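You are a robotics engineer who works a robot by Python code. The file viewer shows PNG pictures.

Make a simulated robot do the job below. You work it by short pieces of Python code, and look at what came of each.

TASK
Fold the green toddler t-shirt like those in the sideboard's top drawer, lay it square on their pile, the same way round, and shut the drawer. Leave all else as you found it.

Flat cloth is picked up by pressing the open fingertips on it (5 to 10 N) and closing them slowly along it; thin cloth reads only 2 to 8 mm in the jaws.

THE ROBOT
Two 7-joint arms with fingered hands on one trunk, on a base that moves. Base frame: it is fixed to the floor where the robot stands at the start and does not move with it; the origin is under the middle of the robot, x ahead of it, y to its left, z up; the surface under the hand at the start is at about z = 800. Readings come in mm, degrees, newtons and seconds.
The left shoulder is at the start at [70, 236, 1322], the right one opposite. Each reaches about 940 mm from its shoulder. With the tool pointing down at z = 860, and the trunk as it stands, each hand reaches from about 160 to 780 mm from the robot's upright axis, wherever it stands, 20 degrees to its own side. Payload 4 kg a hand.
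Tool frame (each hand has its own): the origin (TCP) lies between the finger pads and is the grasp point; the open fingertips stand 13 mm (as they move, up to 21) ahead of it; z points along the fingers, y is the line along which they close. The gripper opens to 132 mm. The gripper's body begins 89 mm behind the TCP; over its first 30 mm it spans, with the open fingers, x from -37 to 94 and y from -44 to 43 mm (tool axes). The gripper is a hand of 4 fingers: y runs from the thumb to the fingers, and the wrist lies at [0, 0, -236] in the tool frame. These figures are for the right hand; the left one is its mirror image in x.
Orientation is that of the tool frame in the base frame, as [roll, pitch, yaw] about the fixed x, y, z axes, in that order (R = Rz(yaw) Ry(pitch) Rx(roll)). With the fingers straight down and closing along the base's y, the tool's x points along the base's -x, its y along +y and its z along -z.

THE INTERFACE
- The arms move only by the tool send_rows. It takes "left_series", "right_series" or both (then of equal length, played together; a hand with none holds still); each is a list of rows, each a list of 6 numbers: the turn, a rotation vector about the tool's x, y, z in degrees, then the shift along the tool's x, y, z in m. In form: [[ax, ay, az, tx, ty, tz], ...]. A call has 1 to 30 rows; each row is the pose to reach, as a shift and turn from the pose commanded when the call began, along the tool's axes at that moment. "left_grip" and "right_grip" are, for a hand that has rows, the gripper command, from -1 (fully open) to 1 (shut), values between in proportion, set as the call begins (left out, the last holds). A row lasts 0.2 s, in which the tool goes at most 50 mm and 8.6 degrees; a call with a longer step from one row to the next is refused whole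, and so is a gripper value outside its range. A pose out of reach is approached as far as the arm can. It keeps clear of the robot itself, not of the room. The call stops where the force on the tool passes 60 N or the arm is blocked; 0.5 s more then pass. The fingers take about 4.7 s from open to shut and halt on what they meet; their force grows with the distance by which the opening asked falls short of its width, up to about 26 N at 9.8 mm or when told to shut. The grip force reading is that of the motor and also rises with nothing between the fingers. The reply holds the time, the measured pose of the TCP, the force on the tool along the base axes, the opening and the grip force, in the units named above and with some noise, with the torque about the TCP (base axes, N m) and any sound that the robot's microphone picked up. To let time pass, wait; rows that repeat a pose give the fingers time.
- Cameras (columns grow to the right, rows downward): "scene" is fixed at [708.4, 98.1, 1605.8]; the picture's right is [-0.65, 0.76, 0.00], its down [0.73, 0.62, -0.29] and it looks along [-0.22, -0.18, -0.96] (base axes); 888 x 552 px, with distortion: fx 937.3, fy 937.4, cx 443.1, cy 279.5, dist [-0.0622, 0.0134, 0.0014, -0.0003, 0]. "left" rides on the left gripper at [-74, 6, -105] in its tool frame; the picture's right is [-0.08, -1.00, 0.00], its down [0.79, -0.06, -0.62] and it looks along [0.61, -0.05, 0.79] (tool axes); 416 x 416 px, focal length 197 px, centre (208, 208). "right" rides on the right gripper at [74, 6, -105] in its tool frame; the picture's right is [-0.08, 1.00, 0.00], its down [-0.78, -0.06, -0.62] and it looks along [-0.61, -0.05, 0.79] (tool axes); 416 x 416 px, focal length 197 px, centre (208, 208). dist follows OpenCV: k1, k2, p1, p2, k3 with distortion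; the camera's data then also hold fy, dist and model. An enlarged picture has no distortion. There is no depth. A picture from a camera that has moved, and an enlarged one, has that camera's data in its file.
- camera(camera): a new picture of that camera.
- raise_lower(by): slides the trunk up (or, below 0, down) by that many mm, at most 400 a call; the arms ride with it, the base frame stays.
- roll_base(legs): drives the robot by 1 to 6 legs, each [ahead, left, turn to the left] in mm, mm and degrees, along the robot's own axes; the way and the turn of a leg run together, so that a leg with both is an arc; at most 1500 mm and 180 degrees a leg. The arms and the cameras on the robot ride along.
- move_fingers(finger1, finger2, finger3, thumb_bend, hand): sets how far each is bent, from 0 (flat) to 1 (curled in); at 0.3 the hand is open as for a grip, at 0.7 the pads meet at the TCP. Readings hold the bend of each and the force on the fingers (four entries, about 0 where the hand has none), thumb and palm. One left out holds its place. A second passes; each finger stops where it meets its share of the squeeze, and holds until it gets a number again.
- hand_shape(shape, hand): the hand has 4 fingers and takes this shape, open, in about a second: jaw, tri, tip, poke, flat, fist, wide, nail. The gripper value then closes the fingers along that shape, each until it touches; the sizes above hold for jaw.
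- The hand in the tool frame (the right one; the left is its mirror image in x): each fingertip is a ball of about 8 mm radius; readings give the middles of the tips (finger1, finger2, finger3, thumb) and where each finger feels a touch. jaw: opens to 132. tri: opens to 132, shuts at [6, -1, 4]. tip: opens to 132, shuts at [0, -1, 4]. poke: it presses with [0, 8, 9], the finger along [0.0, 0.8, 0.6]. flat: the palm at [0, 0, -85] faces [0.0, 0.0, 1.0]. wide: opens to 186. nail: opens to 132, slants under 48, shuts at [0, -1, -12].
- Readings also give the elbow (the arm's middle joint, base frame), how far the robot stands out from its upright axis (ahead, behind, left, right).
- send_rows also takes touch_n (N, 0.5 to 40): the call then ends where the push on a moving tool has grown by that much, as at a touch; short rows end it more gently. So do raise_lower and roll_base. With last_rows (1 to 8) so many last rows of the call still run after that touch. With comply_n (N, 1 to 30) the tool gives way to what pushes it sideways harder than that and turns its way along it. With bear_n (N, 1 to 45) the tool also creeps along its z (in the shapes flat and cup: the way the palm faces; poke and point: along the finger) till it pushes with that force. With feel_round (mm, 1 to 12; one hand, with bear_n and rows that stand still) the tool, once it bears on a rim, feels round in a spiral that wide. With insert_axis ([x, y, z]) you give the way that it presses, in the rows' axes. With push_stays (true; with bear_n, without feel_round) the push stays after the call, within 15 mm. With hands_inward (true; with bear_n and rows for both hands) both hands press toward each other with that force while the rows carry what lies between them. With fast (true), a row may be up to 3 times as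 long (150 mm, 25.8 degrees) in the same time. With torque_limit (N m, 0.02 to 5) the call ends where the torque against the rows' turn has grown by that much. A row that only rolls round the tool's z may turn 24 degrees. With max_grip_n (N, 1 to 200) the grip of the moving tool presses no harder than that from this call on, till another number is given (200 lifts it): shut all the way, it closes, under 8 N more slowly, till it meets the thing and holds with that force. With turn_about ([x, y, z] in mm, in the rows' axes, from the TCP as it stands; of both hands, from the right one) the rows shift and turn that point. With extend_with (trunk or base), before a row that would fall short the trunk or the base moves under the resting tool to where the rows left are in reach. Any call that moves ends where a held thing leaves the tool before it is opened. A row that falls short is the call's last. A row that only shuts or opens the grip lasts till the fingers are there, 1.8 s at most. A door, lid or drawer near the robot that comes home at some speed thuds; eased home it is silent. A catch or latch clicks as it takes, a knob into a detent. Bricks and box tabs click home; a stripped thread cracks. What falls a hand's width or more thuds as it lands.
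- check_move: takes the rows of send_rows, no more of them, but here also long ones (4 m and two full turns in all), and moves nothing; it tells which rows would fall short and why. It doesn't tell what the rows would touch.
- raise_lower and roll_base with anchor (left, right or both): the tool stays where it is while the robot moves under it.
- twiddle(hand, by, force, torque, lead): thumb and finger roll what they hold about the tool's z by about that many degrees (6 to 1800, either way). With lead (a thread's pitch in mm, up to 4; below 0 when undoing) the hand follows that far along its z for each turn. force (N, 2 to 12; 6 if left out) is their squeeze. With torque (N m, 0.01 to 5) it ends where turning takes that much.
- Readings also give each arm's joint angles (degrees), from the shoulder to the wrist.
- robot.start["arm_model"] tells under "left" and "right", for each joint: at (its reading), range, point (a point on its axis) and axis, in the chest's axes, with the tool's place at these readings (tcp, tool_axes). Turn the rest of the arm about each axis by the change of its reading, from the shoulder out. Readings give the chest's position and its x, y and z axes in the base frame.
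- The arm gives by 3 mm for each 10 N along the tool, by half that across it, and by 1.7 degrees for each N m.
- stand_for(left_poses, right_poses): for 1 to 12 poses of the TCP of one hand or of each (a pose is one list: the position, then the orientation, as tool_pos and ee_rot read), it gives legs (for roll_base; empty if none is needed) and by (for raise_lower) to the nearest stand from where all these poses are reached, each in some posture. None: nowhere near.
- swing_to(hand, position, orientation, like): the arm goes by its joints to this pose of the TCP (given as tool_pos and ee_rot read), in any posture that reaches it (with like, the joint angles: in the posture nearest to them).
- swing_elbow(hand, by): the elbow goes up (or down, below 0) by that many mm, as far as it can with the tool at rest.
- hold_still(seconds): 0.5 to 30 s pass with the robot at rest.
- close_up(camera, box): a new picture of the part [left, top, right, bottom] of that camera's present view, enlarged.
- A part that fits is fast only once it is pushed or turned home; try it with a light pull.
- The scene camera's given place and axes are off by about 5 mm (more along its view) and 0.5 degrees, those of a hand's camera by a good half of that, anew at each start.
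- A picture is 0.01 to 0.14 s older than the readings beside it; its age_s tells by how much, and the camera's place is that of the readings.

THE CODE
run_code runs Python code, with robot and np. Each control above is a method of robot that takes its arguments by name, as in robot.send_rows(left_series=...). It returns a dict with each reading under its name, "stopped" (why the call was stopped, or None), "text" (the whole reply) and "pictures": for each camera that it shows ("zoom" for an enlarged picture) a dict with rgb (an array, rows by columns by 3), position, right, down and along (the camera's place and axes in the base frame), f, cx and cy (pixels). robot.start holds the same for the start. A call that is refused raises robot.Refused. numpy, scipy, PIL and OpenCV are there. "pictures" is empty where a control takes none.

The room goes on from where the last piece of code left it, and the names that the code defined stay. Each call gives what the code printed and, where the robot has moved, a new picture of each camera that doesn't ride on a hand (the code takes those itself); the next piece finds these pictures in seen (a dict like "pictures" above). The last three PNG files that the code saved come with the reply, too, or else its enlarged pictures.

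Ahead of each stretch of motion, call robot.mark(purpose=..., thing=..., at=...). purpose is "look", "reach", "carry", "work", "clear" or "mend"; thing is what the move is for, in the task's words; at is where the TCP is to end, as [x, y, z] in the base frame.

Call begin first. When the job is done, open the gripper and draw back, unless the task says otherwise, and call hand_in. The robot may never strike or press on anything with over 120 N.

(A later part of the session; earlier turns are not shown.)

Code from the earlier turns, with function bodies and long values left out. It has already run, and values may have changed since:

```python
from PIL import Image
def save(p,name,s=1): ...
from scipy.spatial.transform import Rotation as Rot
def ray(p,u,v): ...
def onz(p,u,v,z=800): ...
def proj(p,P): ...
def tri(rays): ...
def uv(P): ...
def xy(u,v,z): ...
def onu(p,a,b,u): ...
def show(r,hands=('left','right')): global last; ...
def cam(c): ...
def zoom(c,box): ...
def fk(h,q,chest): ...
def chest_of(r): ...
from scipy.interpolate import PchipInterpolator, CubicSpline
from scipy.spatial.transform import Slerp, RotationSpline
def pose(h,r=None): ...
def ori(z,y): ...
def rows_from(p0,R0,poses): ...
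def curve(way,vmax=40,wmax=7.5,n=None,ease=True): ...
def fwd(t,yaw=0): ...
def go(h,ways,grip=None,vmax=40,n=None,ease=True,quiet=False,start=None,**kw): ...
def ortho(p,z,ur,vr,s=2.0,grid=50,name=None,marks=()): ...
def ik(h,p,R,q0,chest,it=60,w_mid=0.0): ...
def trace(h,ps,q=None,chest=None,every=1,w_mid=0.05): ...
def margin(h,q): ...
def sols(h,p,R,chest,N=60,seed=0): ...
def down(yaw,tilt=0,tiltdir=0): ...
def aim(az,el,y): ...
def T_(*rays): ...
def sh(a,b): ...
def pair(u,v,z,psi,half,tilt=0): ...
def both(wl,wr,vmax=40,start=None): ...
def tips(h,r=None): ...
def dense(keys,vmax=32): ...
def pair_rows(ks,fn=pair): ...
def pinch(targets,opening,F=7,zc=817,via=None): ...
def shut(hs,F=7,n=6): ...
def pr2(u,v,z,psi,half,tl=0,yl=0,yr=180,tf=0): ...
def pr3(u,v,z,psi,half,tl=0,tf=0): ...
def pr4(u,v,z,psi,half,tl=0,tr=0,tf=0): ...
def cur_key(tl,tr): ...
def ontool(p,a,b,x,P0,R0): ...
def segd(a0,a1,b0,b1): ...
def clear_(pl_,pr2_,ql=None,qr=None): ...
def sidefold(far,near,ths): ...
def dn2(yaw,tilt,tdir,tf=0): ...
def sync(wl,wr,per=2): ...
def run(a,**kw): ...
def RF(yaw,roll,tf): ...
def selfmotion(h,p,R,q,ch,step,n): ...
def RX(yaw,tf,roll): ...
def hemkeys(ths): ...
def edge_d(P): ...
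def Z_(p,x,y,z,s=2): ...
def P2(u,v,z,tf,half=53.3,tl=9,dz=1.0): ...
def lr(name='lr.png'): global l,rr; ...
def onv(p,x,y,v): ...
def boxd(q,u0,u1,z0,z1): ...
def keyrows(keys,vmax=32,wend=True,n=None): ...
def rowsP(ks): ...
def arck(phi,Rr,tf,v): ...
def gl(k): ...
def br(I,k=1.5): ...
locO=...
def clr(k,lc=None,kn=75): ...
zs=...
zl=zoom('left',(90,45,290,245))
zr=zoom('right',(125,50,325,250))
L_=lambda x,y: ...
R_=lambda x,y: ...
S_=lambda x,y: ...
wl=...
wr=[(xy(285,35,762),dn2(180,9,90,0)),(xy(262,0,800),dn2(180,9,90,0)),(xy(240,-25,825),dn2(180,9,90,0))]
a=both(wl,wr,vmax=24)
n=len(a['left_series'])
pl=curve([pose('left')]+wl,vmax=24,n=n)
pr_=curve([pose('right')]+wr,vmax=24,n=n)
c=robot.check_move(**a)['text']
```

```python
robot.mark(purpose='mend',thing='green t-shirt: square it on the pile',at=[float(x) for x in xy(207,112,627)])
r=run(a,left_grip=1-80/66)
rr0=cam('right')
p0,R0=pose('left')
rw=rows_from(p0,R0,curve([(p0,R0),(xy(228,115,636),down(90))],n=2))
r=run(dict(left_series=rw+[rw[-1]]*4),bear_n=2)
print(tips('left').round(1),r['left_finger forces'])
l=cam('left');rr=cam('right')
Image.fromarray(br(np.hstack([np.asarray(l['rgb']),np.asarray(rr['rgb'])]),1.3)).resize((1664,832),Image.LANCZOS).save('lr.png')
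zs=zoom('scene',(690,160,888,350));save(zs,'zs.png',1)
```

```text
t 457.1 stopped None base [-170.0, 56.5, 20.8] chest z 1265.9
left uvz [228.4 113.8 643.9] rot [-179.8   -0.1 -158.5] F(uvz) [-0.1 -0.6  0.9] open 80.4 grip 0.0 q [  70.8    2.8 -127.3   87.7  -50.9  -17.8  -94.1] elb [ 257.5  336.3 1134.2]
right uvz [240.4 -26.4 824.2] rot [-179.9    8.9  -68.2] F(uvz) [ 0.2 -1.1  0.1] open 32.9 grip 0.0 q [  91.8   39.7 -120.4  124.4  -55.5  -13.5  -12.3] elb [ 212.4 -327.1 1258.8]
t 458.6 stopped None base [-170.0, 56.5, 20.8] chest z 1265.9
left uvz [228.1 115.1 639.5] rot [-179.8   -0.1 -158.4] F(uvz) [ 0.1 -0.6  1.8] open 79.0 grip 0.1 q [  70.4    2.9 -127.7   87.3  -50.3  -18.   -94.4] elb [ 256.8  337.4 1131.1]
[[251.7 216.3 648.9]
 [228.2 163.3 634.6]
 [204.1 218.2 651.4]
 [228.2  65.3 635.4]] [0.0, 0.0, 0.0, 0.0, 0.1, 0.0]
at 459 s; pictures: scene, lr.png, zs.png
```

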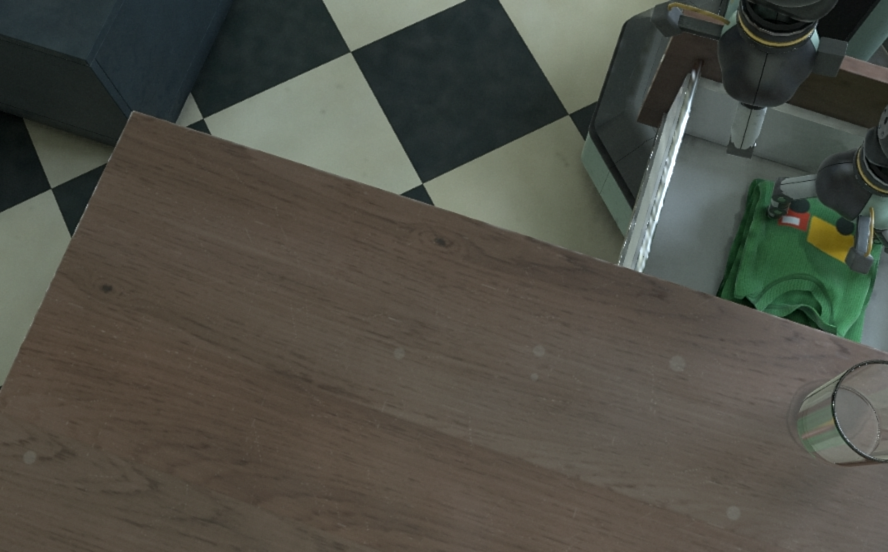

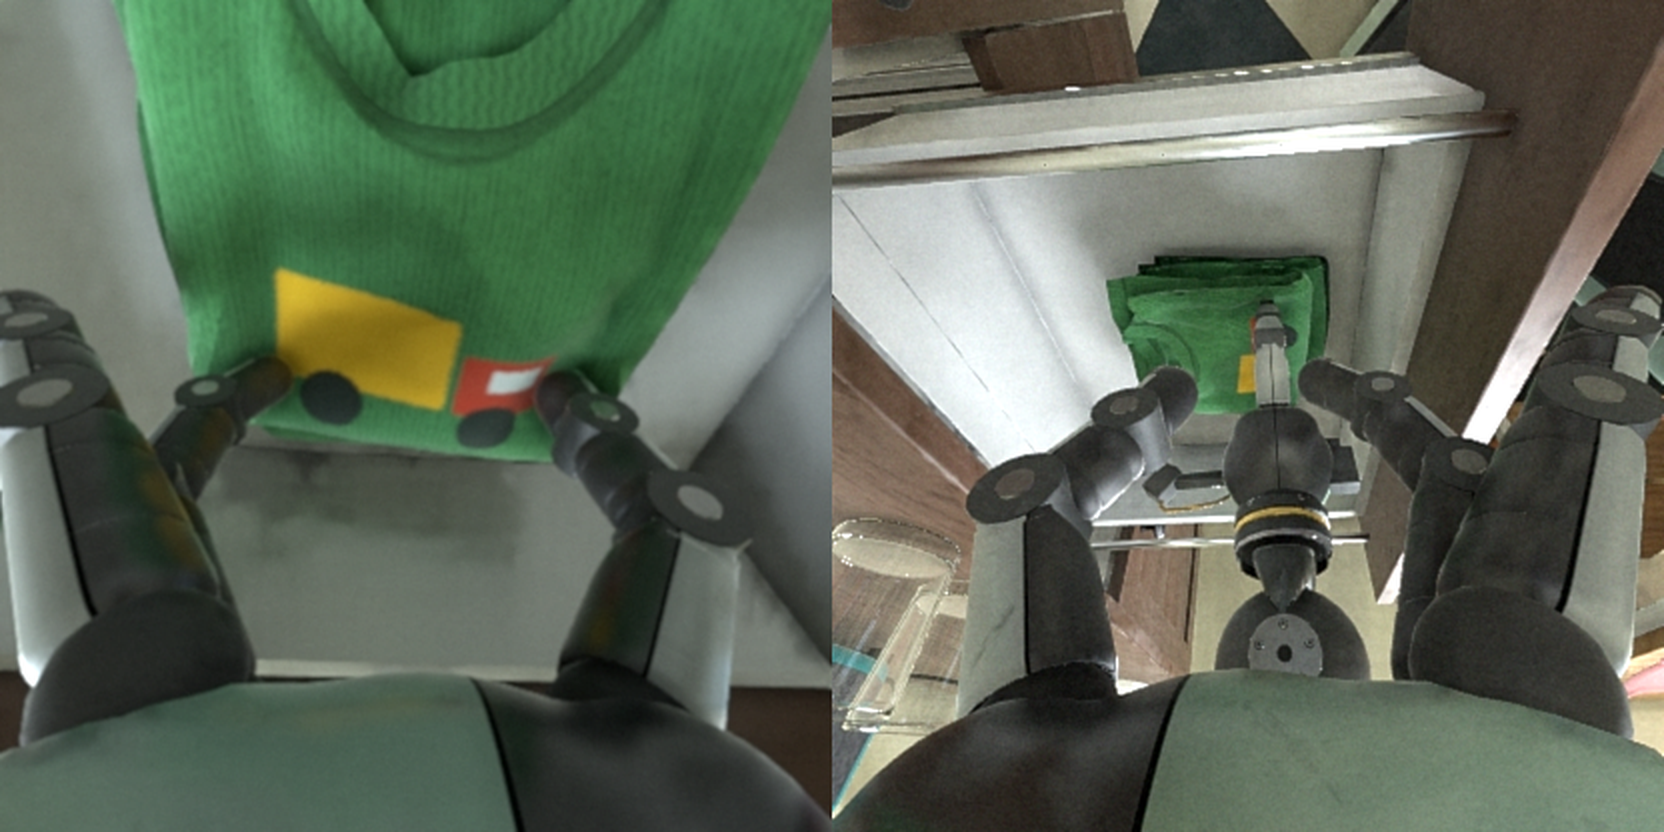

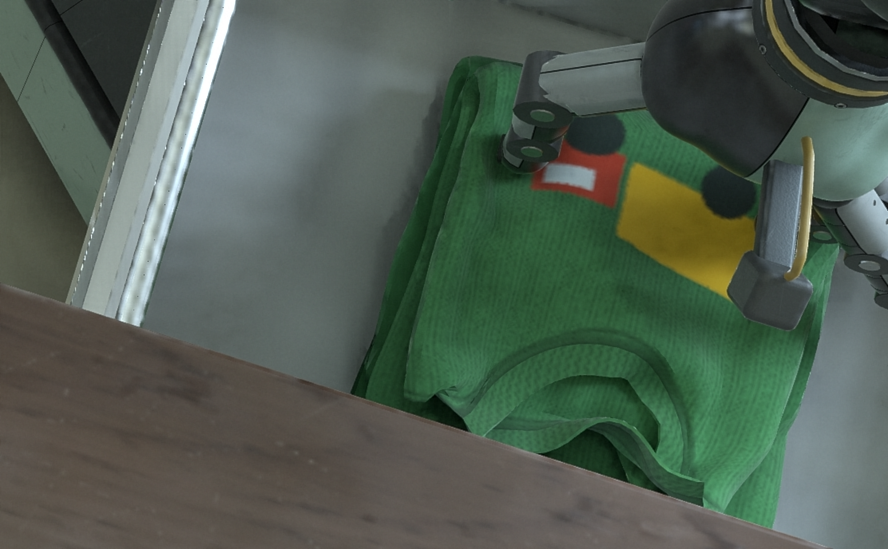

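```python
box=(125,115,265,215)
z0=zoom('right',box)
p0,R0=pose('left');q=uv(p0)
ps=[(xy(q[0]-d,q[1]-d*0.14,q[2]-0.5),down(90+d*0.14)) for d in (1.5,4,6.5,8)]
r=run(dict(left_series=rows_from(p0,R0,ps)))
z1=zoom('right',box)
A_=ortho(z0,615,(150,390),(0,220),s=3,grid=25);B_=ortho(z1,615,(150,390),(0,220),s=3,grid=25)
Image.fromarray(br(np.hstack([np.asarray(A_),np.asarray(B_)]),1.4)).save('o.png')
zs=zoom('scene',(690,160,888,350));save(zs,'zs.png',1)
```

```text
t 459.8 stopped None base [-170.0, 56.5, 20.8] chest z 1265.9
left uvz [220.2 114.2 639.3] rot [ 179.6    0.1 -157.9] F(uvz) [ 1.3 -0.2  2. ] open 81.4 grip 0.1 q [  69.9    2.2 -127.6   87.8  -51.3  -19.   -92.7] elb [ 255.4  334.  1128.1]
at 460 s; pictures: scene, o.png, zs.png
```

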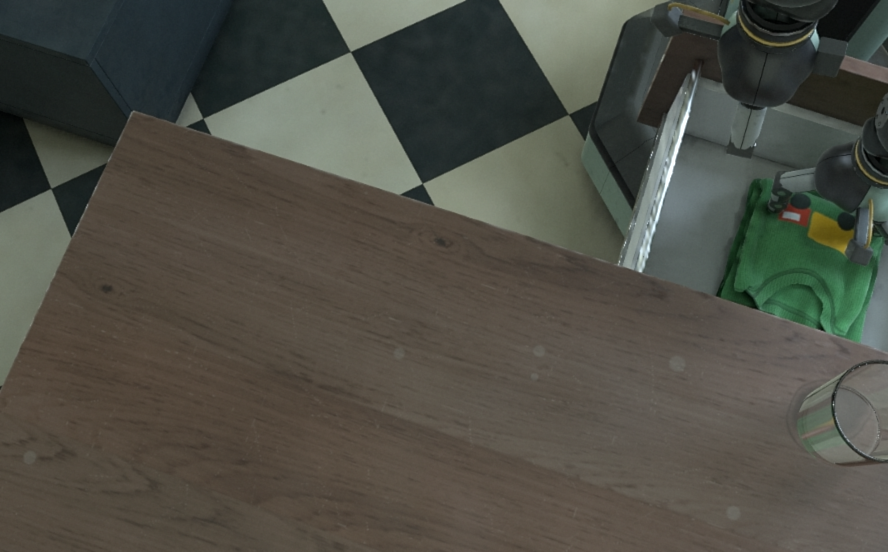

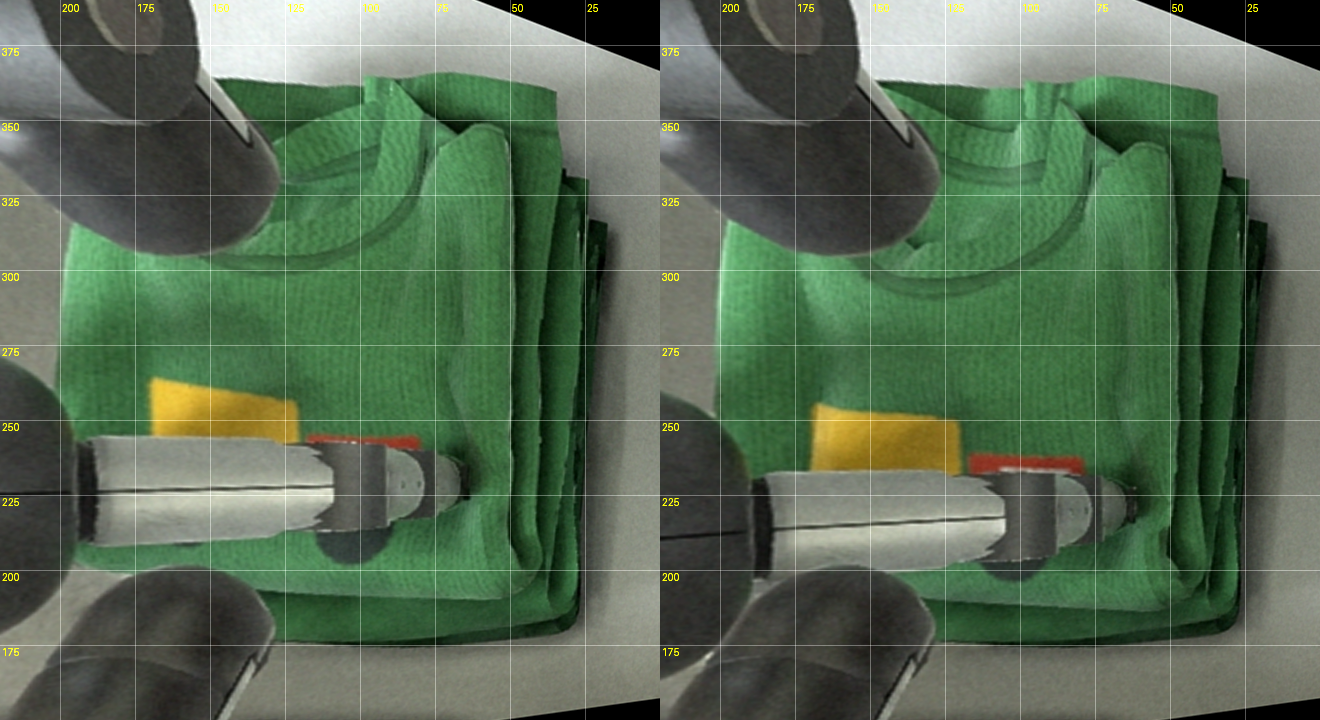

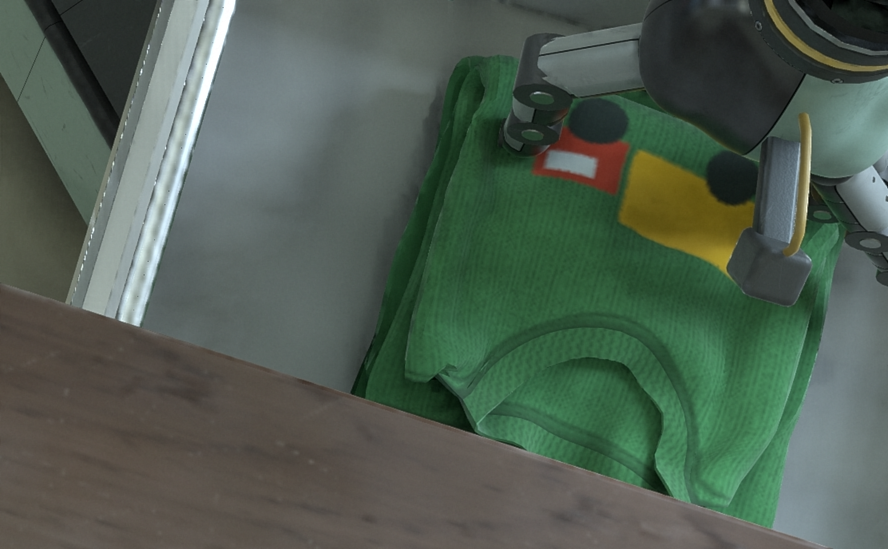

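```python
rr=cam('right');l=cam('left');p=cam('scene')
zr=zoom('right',(130,170,300,340));save(zr,'zr.png',2)
zs3=zoom('scene',(600,0,888,290));save(zs3,'zs.png',1)
save(rr,'r.png',2)
print(np.asarray(zs3['rgb']).shape,uv(np.array(rr['position'])),uv(np.array(l['position'])))
```

```text
(549, 888, 3) [ 235.4 -115.9  917.5] [293.5 120.8 744.8]
at 460 s; pictures: zr.png, zs.png, r.png
```

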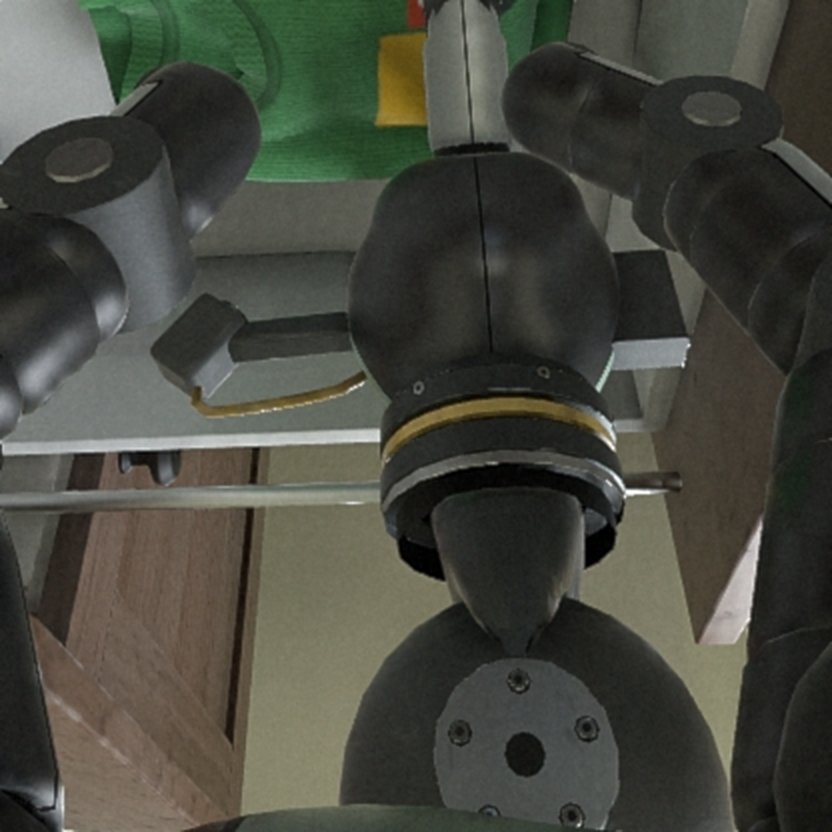

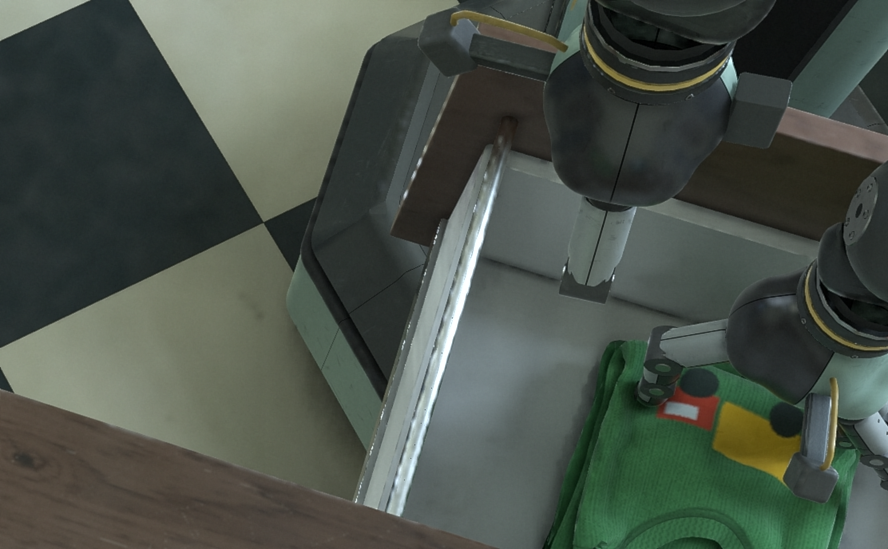

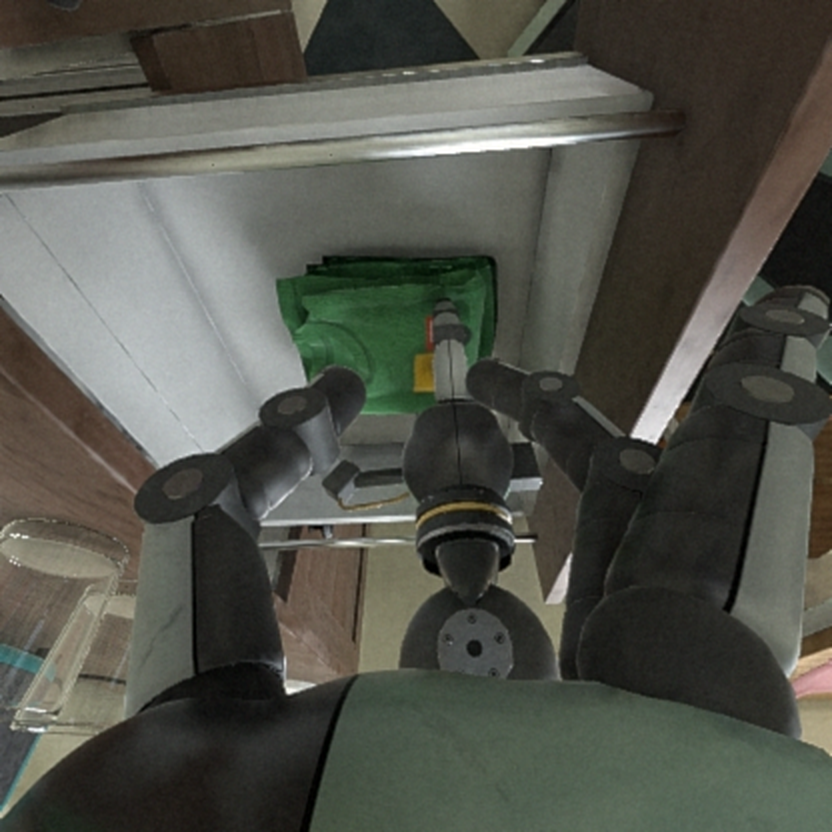

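```python
for v in (104,114,124): print('box',onv(zr,690/2,338/2,v),onv(zr,665/2,252/2,v))
R1=lambda x,y: ray(rr,x/2,y/2)
S3=lambda x,y: ray(zs3,x,y)
print('right rail end',T_(R1(680,124),S3(510,122)))
print('right wall top front',T_(R1(652,95),S3(492,147)))
print('panel right-bottom',T_(R1(583,55),S3(443,220)))
for z_ in (570,578,586):
    print(z_,'floor/front',uv(onz(rr,552/2,155/2,z_)).round(),uv(onz(zs3,480,258,z_)).round(),uv(onz(zs3,690,318,z_)).round(),'floor/left',uv(onz(zr,300/2,253/2,z_)).round(),'floor/back',uv(onz(rr,145/2,185/2,z_)).round(),uv(onz(rr,255/2,385/2,z_)).round())
print('floor right-front corner from left cam (earlier):')
for u_ in (126,140): 
    print(uv(onu(zr,680/2,483/2,u_)).round(),uv(onu(zr,655/2,428/2,u_)).round(),uv(onu(zr,700/2,643/2,u_)).round())
print('inner front wall top',[uv(onu(zs3,700,213,u_)).round() for u_ in (126,140)],[uv(onu(zs3,700,205,u_)).round() for u_ in (126,140)])
```

```text
box [167.3 104.  773. ] [167.8 104.  743.5]
box [164.2 114.  766.4] [164.7 114.  735.6]
box [161.2 124.  759.8] [161.7 124.  727.7]
right rail end (array([124.5, -70.4, 715.6]), array([0.8, 0.8]))
right wall top front (array([125.5, -74.6, 686.1]), array([2.2, 2.2]))
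panel right-bottom (array([137.9, -83.3, 611.3]), array([2., 2.]))
570 floor/front [135. -26. 570.] [133. -48. 570.] [131.  91. 570.] floor/left [309. 307. 570.] floor/back [453. -28. 570.] [445. 186. 570.]
578 floor/front [137. -28. 578.] [138. -49. 578.] [135.  89. 578.] floor/left [307. 298. 578.] floor/back [448. -30. 578.] [440. 179. 578.]
586 floor/front [140. -30. 586.] [142. -50. 586.] [139.  87. 586.] floor/left [305. 288. 586.] floor/back [443. -32. 586.] [435. 172. 586.]
floor right-front corner from left cam (earlier):
[126. 309. 716.] [126. 333. 675.] [126. 338. 777.]
[140. 255. 742.] [140. 275. 706.] [140. 280. 795.]
inner front wall top [array([126.,  53., 684.]), array([140.,  48., 707.])] [array([126.,  50., 693.]), array([140.,  45., 715.])]
at 460 s; pictures: none, as the robot has not moved
```

```python
zr2=zoom('right',(180,118,260,178))
Image.fromarray(br(zr2['rgb'],1.5)).resize((1040,1040),Image.LANCZOS).save('zr.png')
zs4=zoom('scene',(715,165,815,265));Image.fromarray(br(zs4['rgb'],1.5)).save('zs.png')
for nm,pts in (('L lower',((230,158),(330,175),(450,200))),('L upper',((240,222),(330,248),(450,265))),('pile top shirt',((70,232),(125,228)))):
    for z_ in (612,620,630): print(nm,z_,[uv(onz(zl,x/2.5,y/2.5,z_)).round()[:2].tolist() for x,y in pts])
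A_=ortho(zr2,620,(160,330),(10,90),s=5,grid=10);B_=ortho(zs4,620,(160,330),(10,90),s=5,grid=10)
Image.fromarray(br(np.hstack([np.asarray(A_),np.asarray(B_)]),1.5)).save('o.png')
```

```text
L lower 612 [[217.0, 197.0], [235.0, 196.0], [257.0, 194.0]]
L lower 620 [[219.0, 199.0], [237.0, 198.0], [258.0, 196.0]]
L lower 630 [[222.0, 202.0], [239.0, 201.0], [260.0, 199.0]]
L upper 612 [[217.0, 187.0], [234.0, 184.0], [257.0, 182.0]]
L upper 620 [[219.0, 189.0], [235.0, 186.0], [258.0, 185.0]]
L upper 630 [[222.0, 192.0], [238.0, 189.0], [259.0, 188.0]]
pile top shirt 612 [[183.0, 182.0], [194.0, 184.0]]
pile top shirt 620 [[187.0, 185.0], [198.0, 186.0]]
pile top shirt 630 [[192.0, 188.0], [202.0, 190.0]]
at 460 s; pictures: zr.png, zs.png, o.png
```

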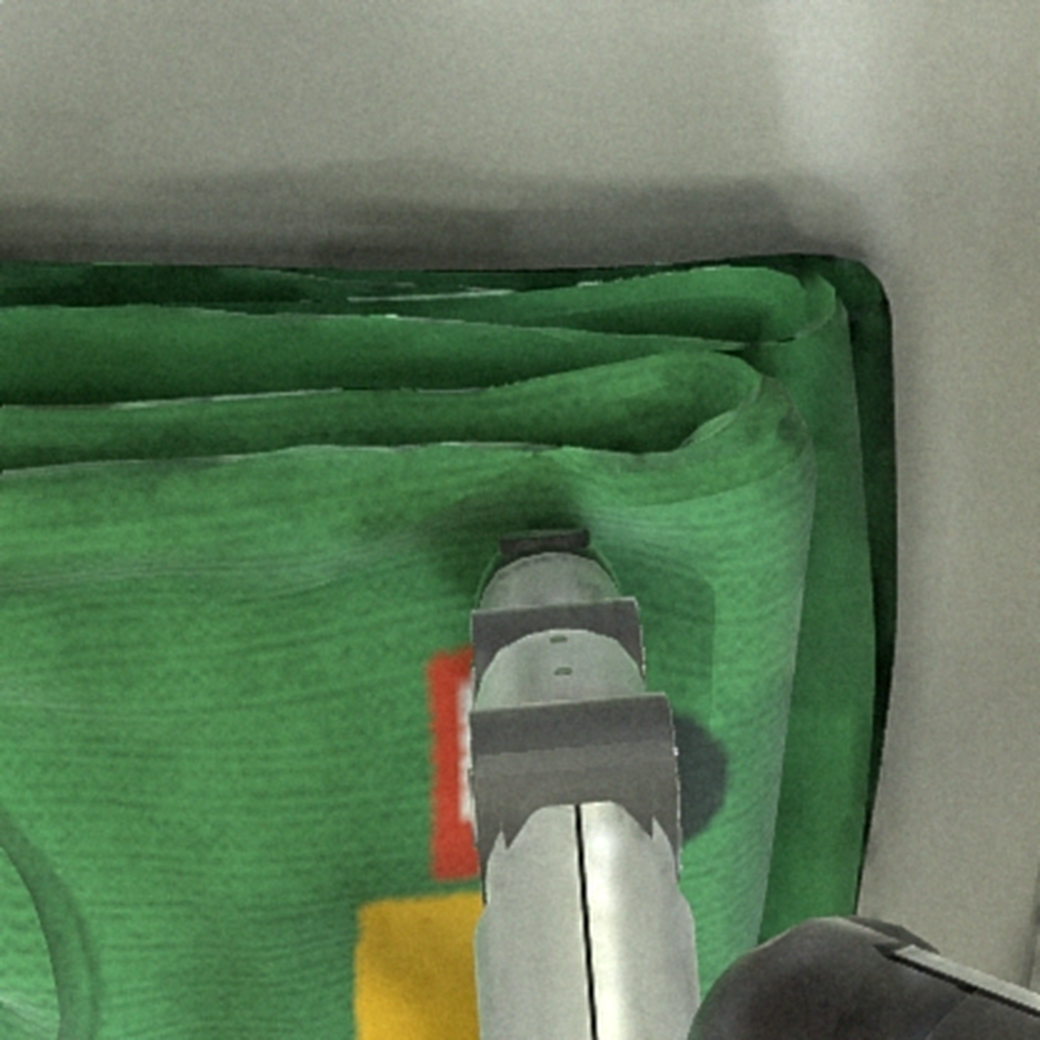

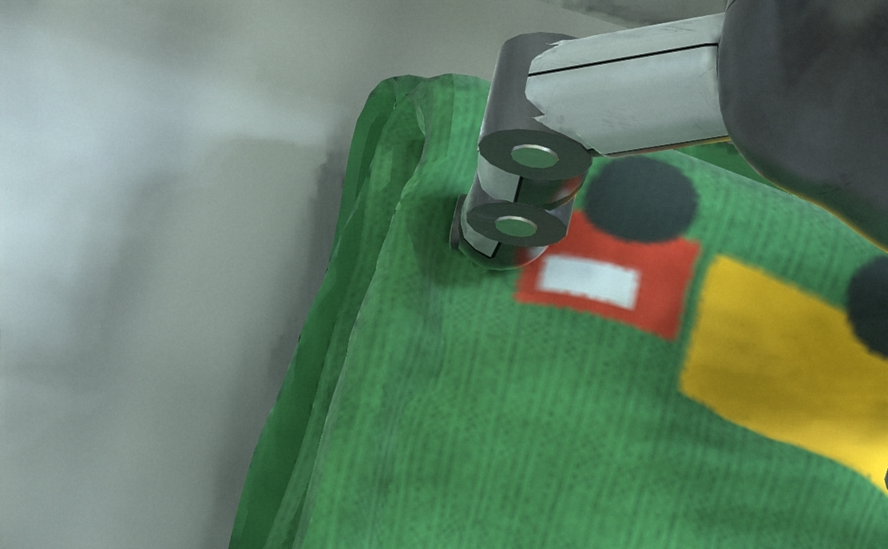

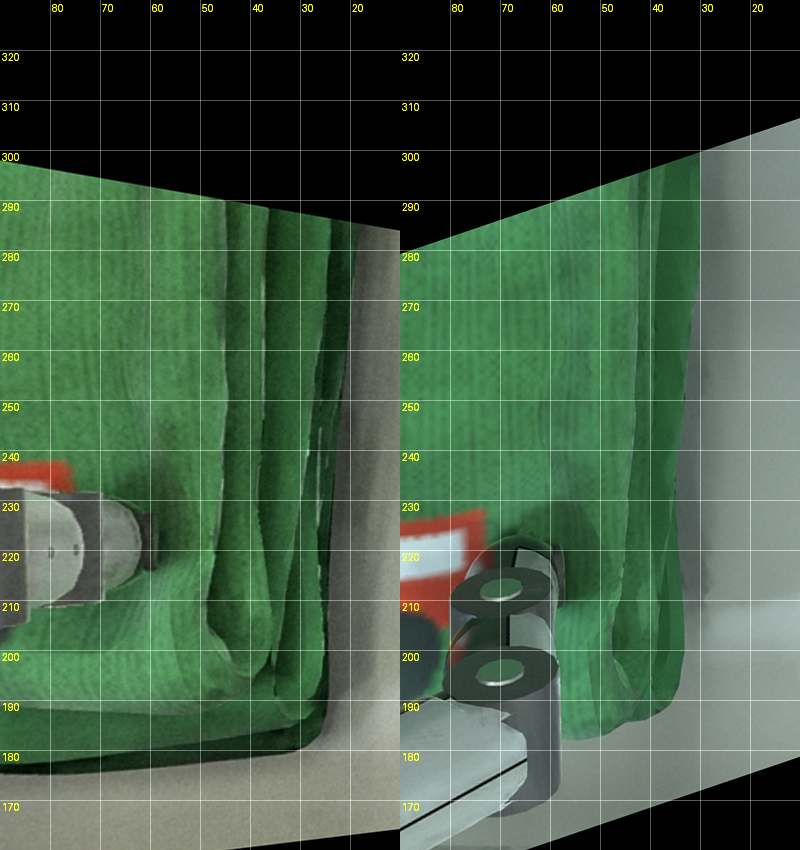

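```python
p0,R0=pose('left');q=uv(p0)
ps=[(xy(q[0]+d,q[1],q[2]+dz),down(91)) for d,dz in ((2,0),(6,0),(10,0),(13.5,0),(15,1),(15,6),(14,14),(13,19))]
r=run(dict(left_series=rows_from(p0,R0,ps)))
z2=zoom('right',box)
A_=ortho(z1,615,(150,390),(0,220),s=3,grid=25);B_=ortho(z2,615,(150,390),(0,220),s=3,grid=25)
Image.fromarray(br(np.hstack([np.asarray(A_),np.asarray(B_)]),1.4)).save('o.png')
zs=zoom('scene',(690,160,888,350));save(zs,'zs.png',1)
l=cam('left');Image.fromarray(br(l['rgb'],1.3)).resize((832,832),Image.LANCZOS).save('l.png')
```

```text
t 461.8 stopped None base [-170.0, 56.5, 20.8] chest z 1265.9
left uvz [233.  113.9 658.5] rot [-179.9    0.2 -157.4] F(uvz) [ 0.  -0.4  0.2] open 80.4 grip 0.0 q [  72.3    3.5 -126.1   89.7  -52.6  -18.   -92. ] elb [ 261.   340.2 1142. ]
at 462 s; pictures: scene, o.png, zs.png, l.png
```

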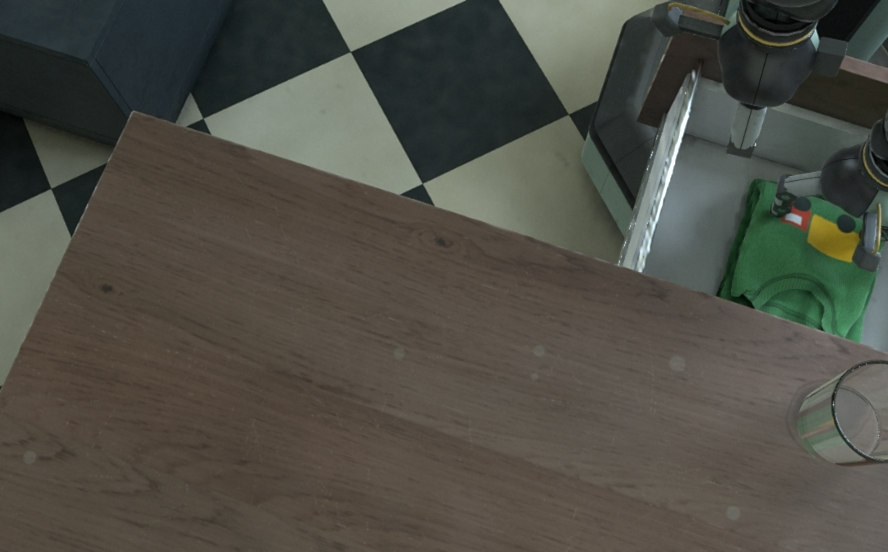

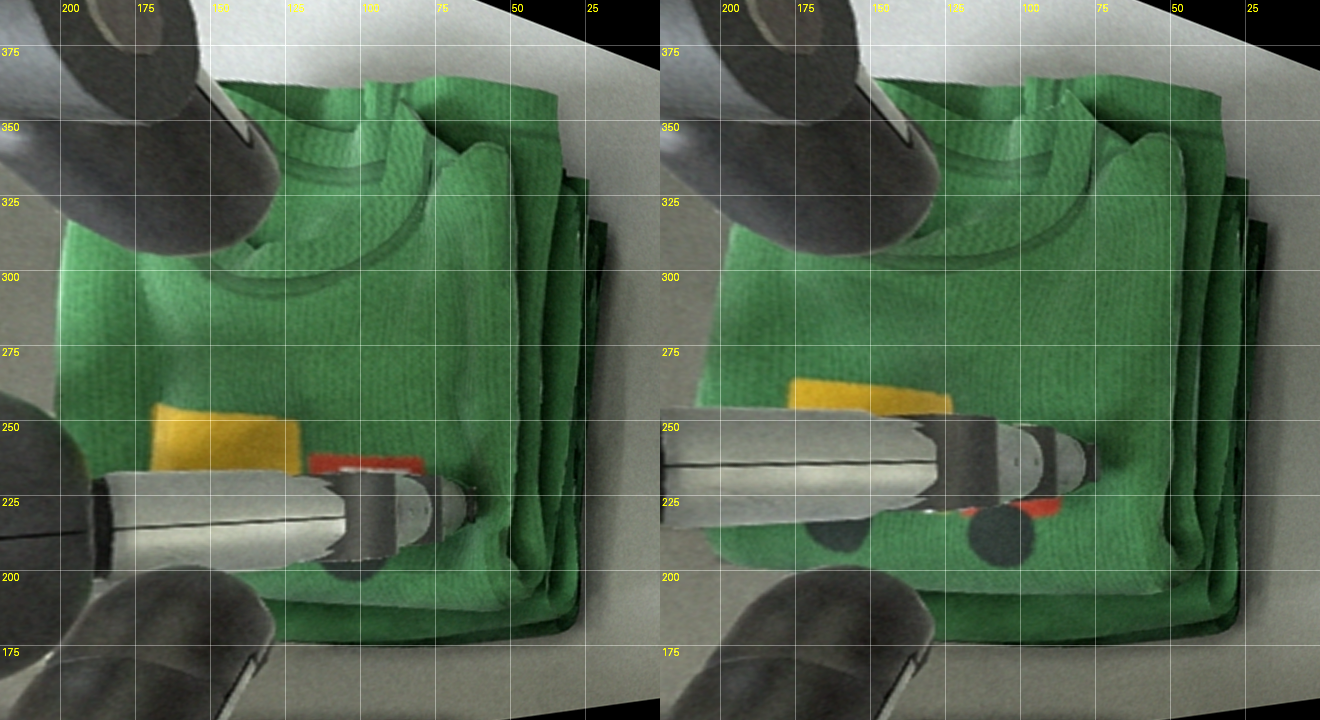

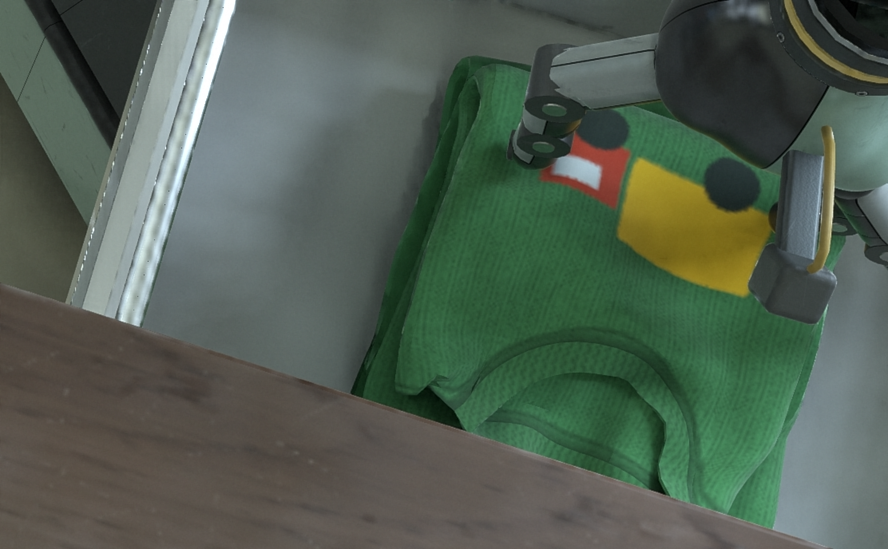

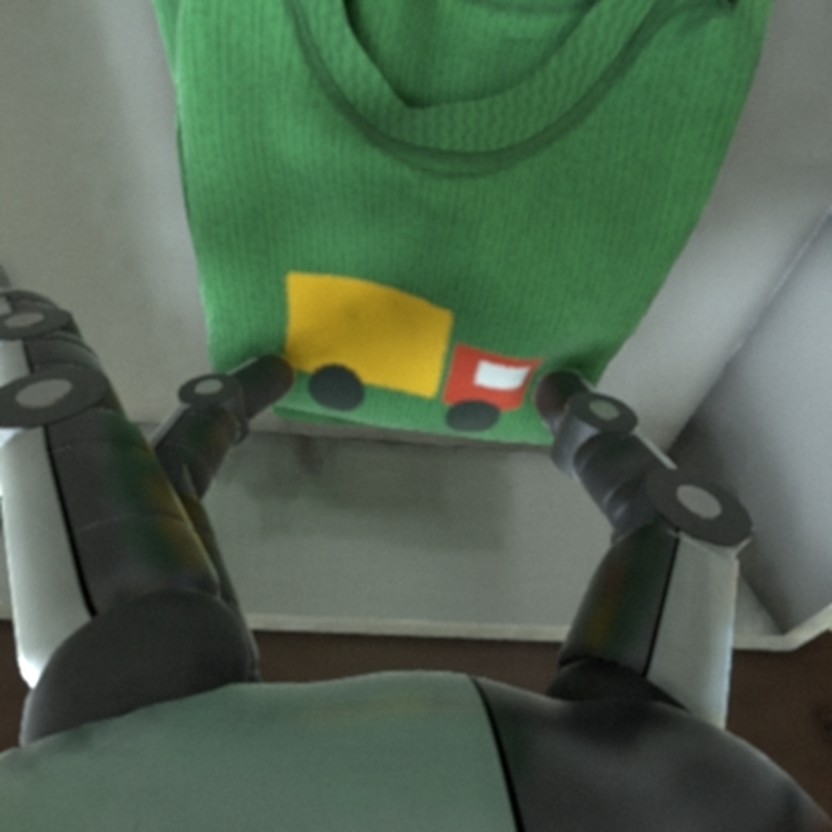

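```python
def SL(lean,tf=-5,yaw=90): return dn2(yaw,lean,270,tf)
def SR(lean,tf=-5,yaw=270): return dn2(yaw,lean,90,tf)
wl=[(xy(232,126,670),SL(3,-1)),(xy(230,160,674),SL(9,-3)),(xy(229,182,668),SL(14)),(xy(229,187.5,660),SL(15)),(xy(229,188,654),SL(15))]
wr=[(xy(244,0,815),SR(10,0,203)),(xy(242,38,790),SR(12,-2,235)),(xy(232,60,745),SR(14,-4,262)),(xy(225,57,695),SR(15)),(xy(224,49.5,654),SR(15))]
pl,pr_=sync(wl,wr,per=4)
# ease the ends
def ease(ps,h):
    p0,R0=pose(h);P=np.array([p0]+[x[0] for x in ps]);Rr=Rot.from_matrix(np.array([R0]+[x[1] for x in ps]));s=np.arange(len(P))
    N=len(ps);w=np.ones(N);w[0]=w[-1]=.4;w[1]=w[-2]=.8;t=np.minimum(np.cumsum(w)/w.sum()*s[-1],s[-1])
    return list(zip(PchipInterpolator(s,P)(t),Slerp(s,Rr)(t).as_matrix()))
pl=ease(pl,'left');pr_=ease(pr_,'right')
for (p,R),(p2,R2) in zip(pl,pr_):
    W=p2+locO['right']@R2.T
    print(uv(p).round(),uv(p2).round(),'R spare',[uv(w).round().tolist() for w in W[[0,2]]],'knuckles',uv(p+R@np.array([0,-72,-45])).round(),uv(p2+R2@np.array([0,-72,-45])).round())
_=clear_(pl,pr_)
a=dict(left_series=rows_from(*pose('left'),pl),right_series=rows_from(*pose('right'),pr_))
try: print(robot.check_move(**a)['text'][:300])
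except Exception as e: print(e)
print(max(np.linalg.norm(np.diff(np.array([[0]*6]+a['right_series'])[:,:3],axis=0),axis=1)))
```

```text
[233. 114. 660.] [241. -24. 824.] R spare [[139.0, -54.0, 832.0], [144.0, -7.0, 833.0]] knuckles [234.  43. 706.] [313. -28. 869.]
[233. 116. 663.] [242. -19. 823.] R spare [[143.0, -57.0, 829.0], [144.0, -10.0, 830.0]] knuckles [234.  45. 710.] [313. -17. 869.]
[233. 119. 667.] [243. -12. 820.] R spare [[149.0, -60.0, 825.0], [144.0, -14.0, 826.0]] knuckles [234.  49. 714.] [313.  -2. 868.]
[232. 124. 669.] [244.  -4. 817.] R spare [[155.0, -62.0, 819.0], [146.0, -16.0, 820.0]] knuckles [233.  54. 717.] [311.  13. 865.]
[232. 129. 671.] [244.   5. 813.] R spare [[164.0, -64.0, 813.0], [149.0, -20.0, 814.0]] knuckles [233.  61. 721.] [308.  30. 863.]
[231. 138. 672.] [244.  16. 807.] R spare [[175.0, -64.0, 805.0], [153.0, -23.0, 806.0]] knuckles [233.  71. 724.] [303.  49. 859.]
[231. 149. 673.] [244.  27. 800.] R spare [[187.0, -62.0, 796.0], [160.0, -24.0, 797.0]] knuckles [233.  83. 727.] [296.  68. 853.]
[230. 159. 674.] [242.  37. 791.] R spare [[199.0, -60.0, 785.0], [167.0, -27.0, 786.0]] knuckles [233.  94. 729.] [287.  84. 846.]
[230. 166. 673.] [240.  45. 782.] R spare [[210.0, -57.0, 773.0], [173.0, -28.0, 774.0]] knuckles [233. 103. 730.] [277.  96. 838.]
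[229. 173. 672.] [237.  52. 769.] R spare [[220.0, -52.0, 759.0], [180.0, -28.0, 759.0]] knuckles [233. 112. 730.] [266. 107. 827.]
[229. 179. 670.] [234.  58. 756.] R spare [[230.0, -47.0, 744.0], [188.0, -29.0, 744.0]] knuckles [234. 119. 729.] [255. 115. 815.]
[229. 182. 668.] [232.  60. 743.] R spare [[240.0, -45.0, 729.0], [195.0, -31.0, 729.0]] knuckles [234. 123. 729.] [245. 118. 803.]
[229. 185. 666.] [229.  60. 729.] R spare [[241.0, -44.0, 715.0], [196.0, -32.0, 714.0]] knuckles [234. 126. 727.] [241. 118. 790.]
[229. 186. 663.] [227.  59. 715.] R spare [[243.0, -44.0, 700.0], [197.0, -34.0, 699.0]] knuckles [234. 128. 725.] [236. 117. 776.]
[229. 187. 661.] [226.  58. 702.] R spare [[245.0, -45.0, 686.0], [199.0, -36.0, 685.0]] knuckles [234. 129. 723.] [232. 116. 763.]
[229. 188. 659.] [225.  56. 689.] R spare [[246.0, -46.0, 673.0], [200.0, -38.0, 672.0]] knuckles [234. 130. 721.] [230. 114. 751.]
[229. 188. 657.] [224.  54. 677.] R spare [[246.0, -48.0, 661.0], [200.0, -40.0, 660.0]] knuckles [234. 130. 719.] [230. 112. 739.]
[229. 188. 656.] [224.  52. 666.] R spare [[245.0, -50.0, 650.0], [199.0, -42.0, 649.0]] knuckles [234. 130. 718.] [229. 110. 728.]
[229. 188. 655.] [224.  51. 658.] R spare [[245.0, -52.0, 642.0], [199.0, -44.0, 641.0]] knuckles [234. 130. 716.] [229. 108. 720.]
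[229. 188. 654.] [224.  49. 654.] R spare [[245.0, -53.0, 638.0], [200.0, -45.0, 637.0]] knuckles [234. 130. 716.] [229. 107. 716.]
[(140, 0, 0), (138, 0, 0), (136, 0, 0), (135, 0, 0), (134, 0, 0), (135, 0, 0), (137, 0, 0), (139, 0, 0), (139, 0, 0), (138, 0, 0), (137, 0, 0), (137, 0, 0), (136, 0, 0), (136, 0, 0), (136, 0, 0), (135, 0, 0), (135, 0, 0), (136, 0, 0), (138, 0, 0), (139, 0, 0)]
[  53.   34.  -99.   95.  -51.  -20. -128.] [  53.   31. -100.   94.  -51.  -20. -127.]
every row is in reach
left fingertips at the last pose, as now bent (base frame): [[127.0, 361.0, 635.0], [126.0, 301.0, 636.0], [84.0, 346.0, 640.0], [163.0, 214.0, 662.0]]
right fingertips at the last pose, as now bent (base frame): [[245.0, 46.0, 635.0], [197.0, 108.0, 643.0], [204.0, 27.0, 640.0
8.624870812485325
at 462 s; pictures: scene
```

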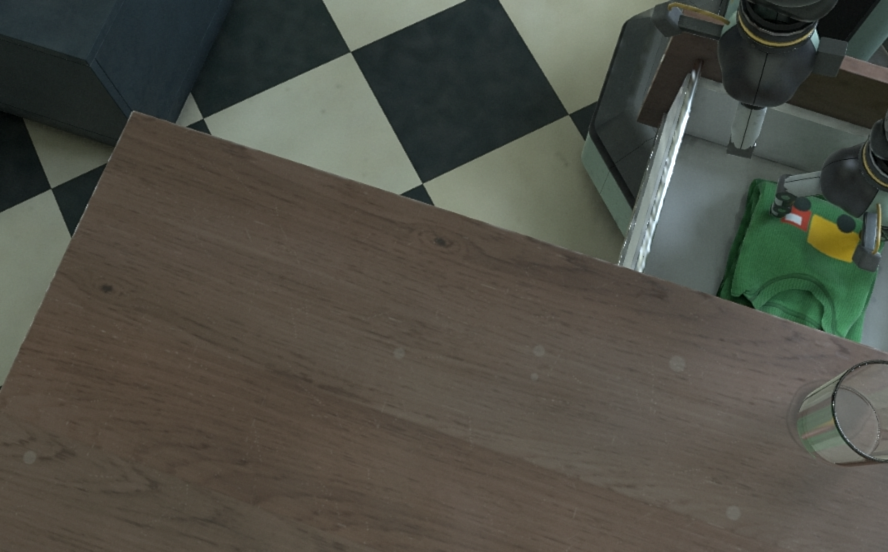

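```python
pl,pr_=sync(wl,wr,per=4.2);pl=ease(pl,'left');pr_=ease(pr_,'right')
a=dict(left_series=rows_from(*pose('left'),pl),right_series=rows_from(*pose('right'),pr_))
robot.mark(purpose='mend',thing='green t-shirt: take both sides to draw it square on the pile',at=[float(x) for x in xy(229,188,630)])
r=run(a,left_grip=1-27/66,right_grip=1-25/66)
for h in ('left','right'): print(h,tips(h).round(1).tolist())
l=cam('left');rr=cam('right')
Image.fromarray(br(np.hstack([np.asarray(l['rgb']),np.asarray(rr['rgb'])]),1.4)).resize((1664,832),Image.LANCZOS).save('lr.png')
A_=ortho(l,618,(170,330),(130,230),s=5,grid=10,marks=[tuple(t[:2]) for t in tips('left')[[1,3]]]);B_=ortho(rr,618,(170,330),(5,105),s=5,grid=10,marks=[tuple(t[:2]) for t in tips('right')[[1,3]]])
Image.fromarray(br(np.hstack([np.asarray(A_),np.asarray(B_)]),1.5)).save('o.png')
print(uv(np.array(l['position'])),uv(np.array(rr['position'])))
```

```text
t 466.5 stopped None base [-170.0, 56.5, 20.8] chest z 1266.0
left uvz [228.5 188.6 653.7] rot [-165.1   -5.1 -158.7] F(uvz) [ 0.1 -0.6  0. ] open 27.4 grip 0.0 q [  70.5   27.5 -126.    98.   -34.6  -12.3 -115.2] elb [ 233.1  482.4 1142.2]
right uvz [223.3  51.3 653.9] rot [-164.8    5.1   21.2] F(uvz) [-0.3 -1.8  0.5] open 24.2 grip 0.0 q [  69.4   25.1 -124.4   97.2  -35.9  -12.9 -114.7] elb [ 226.6 -250.  1135. ]
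left [[250.0, 288.6, 637.0], [228.0, 207.2, 643.7], [204.1, 290.1, 641.6], [229.6, 165.0, 656.8]]
right [[245.3, -47.7, 635.4], [222.5, 32.7, 641.8], [198.9, -48.4, 638.7], [223.4, 73.3, 657.0]]
[310.8 221.9 747.2] [306.5  18.  747.6]
at 466 s; pictures: scene, lr.png, o.png
```

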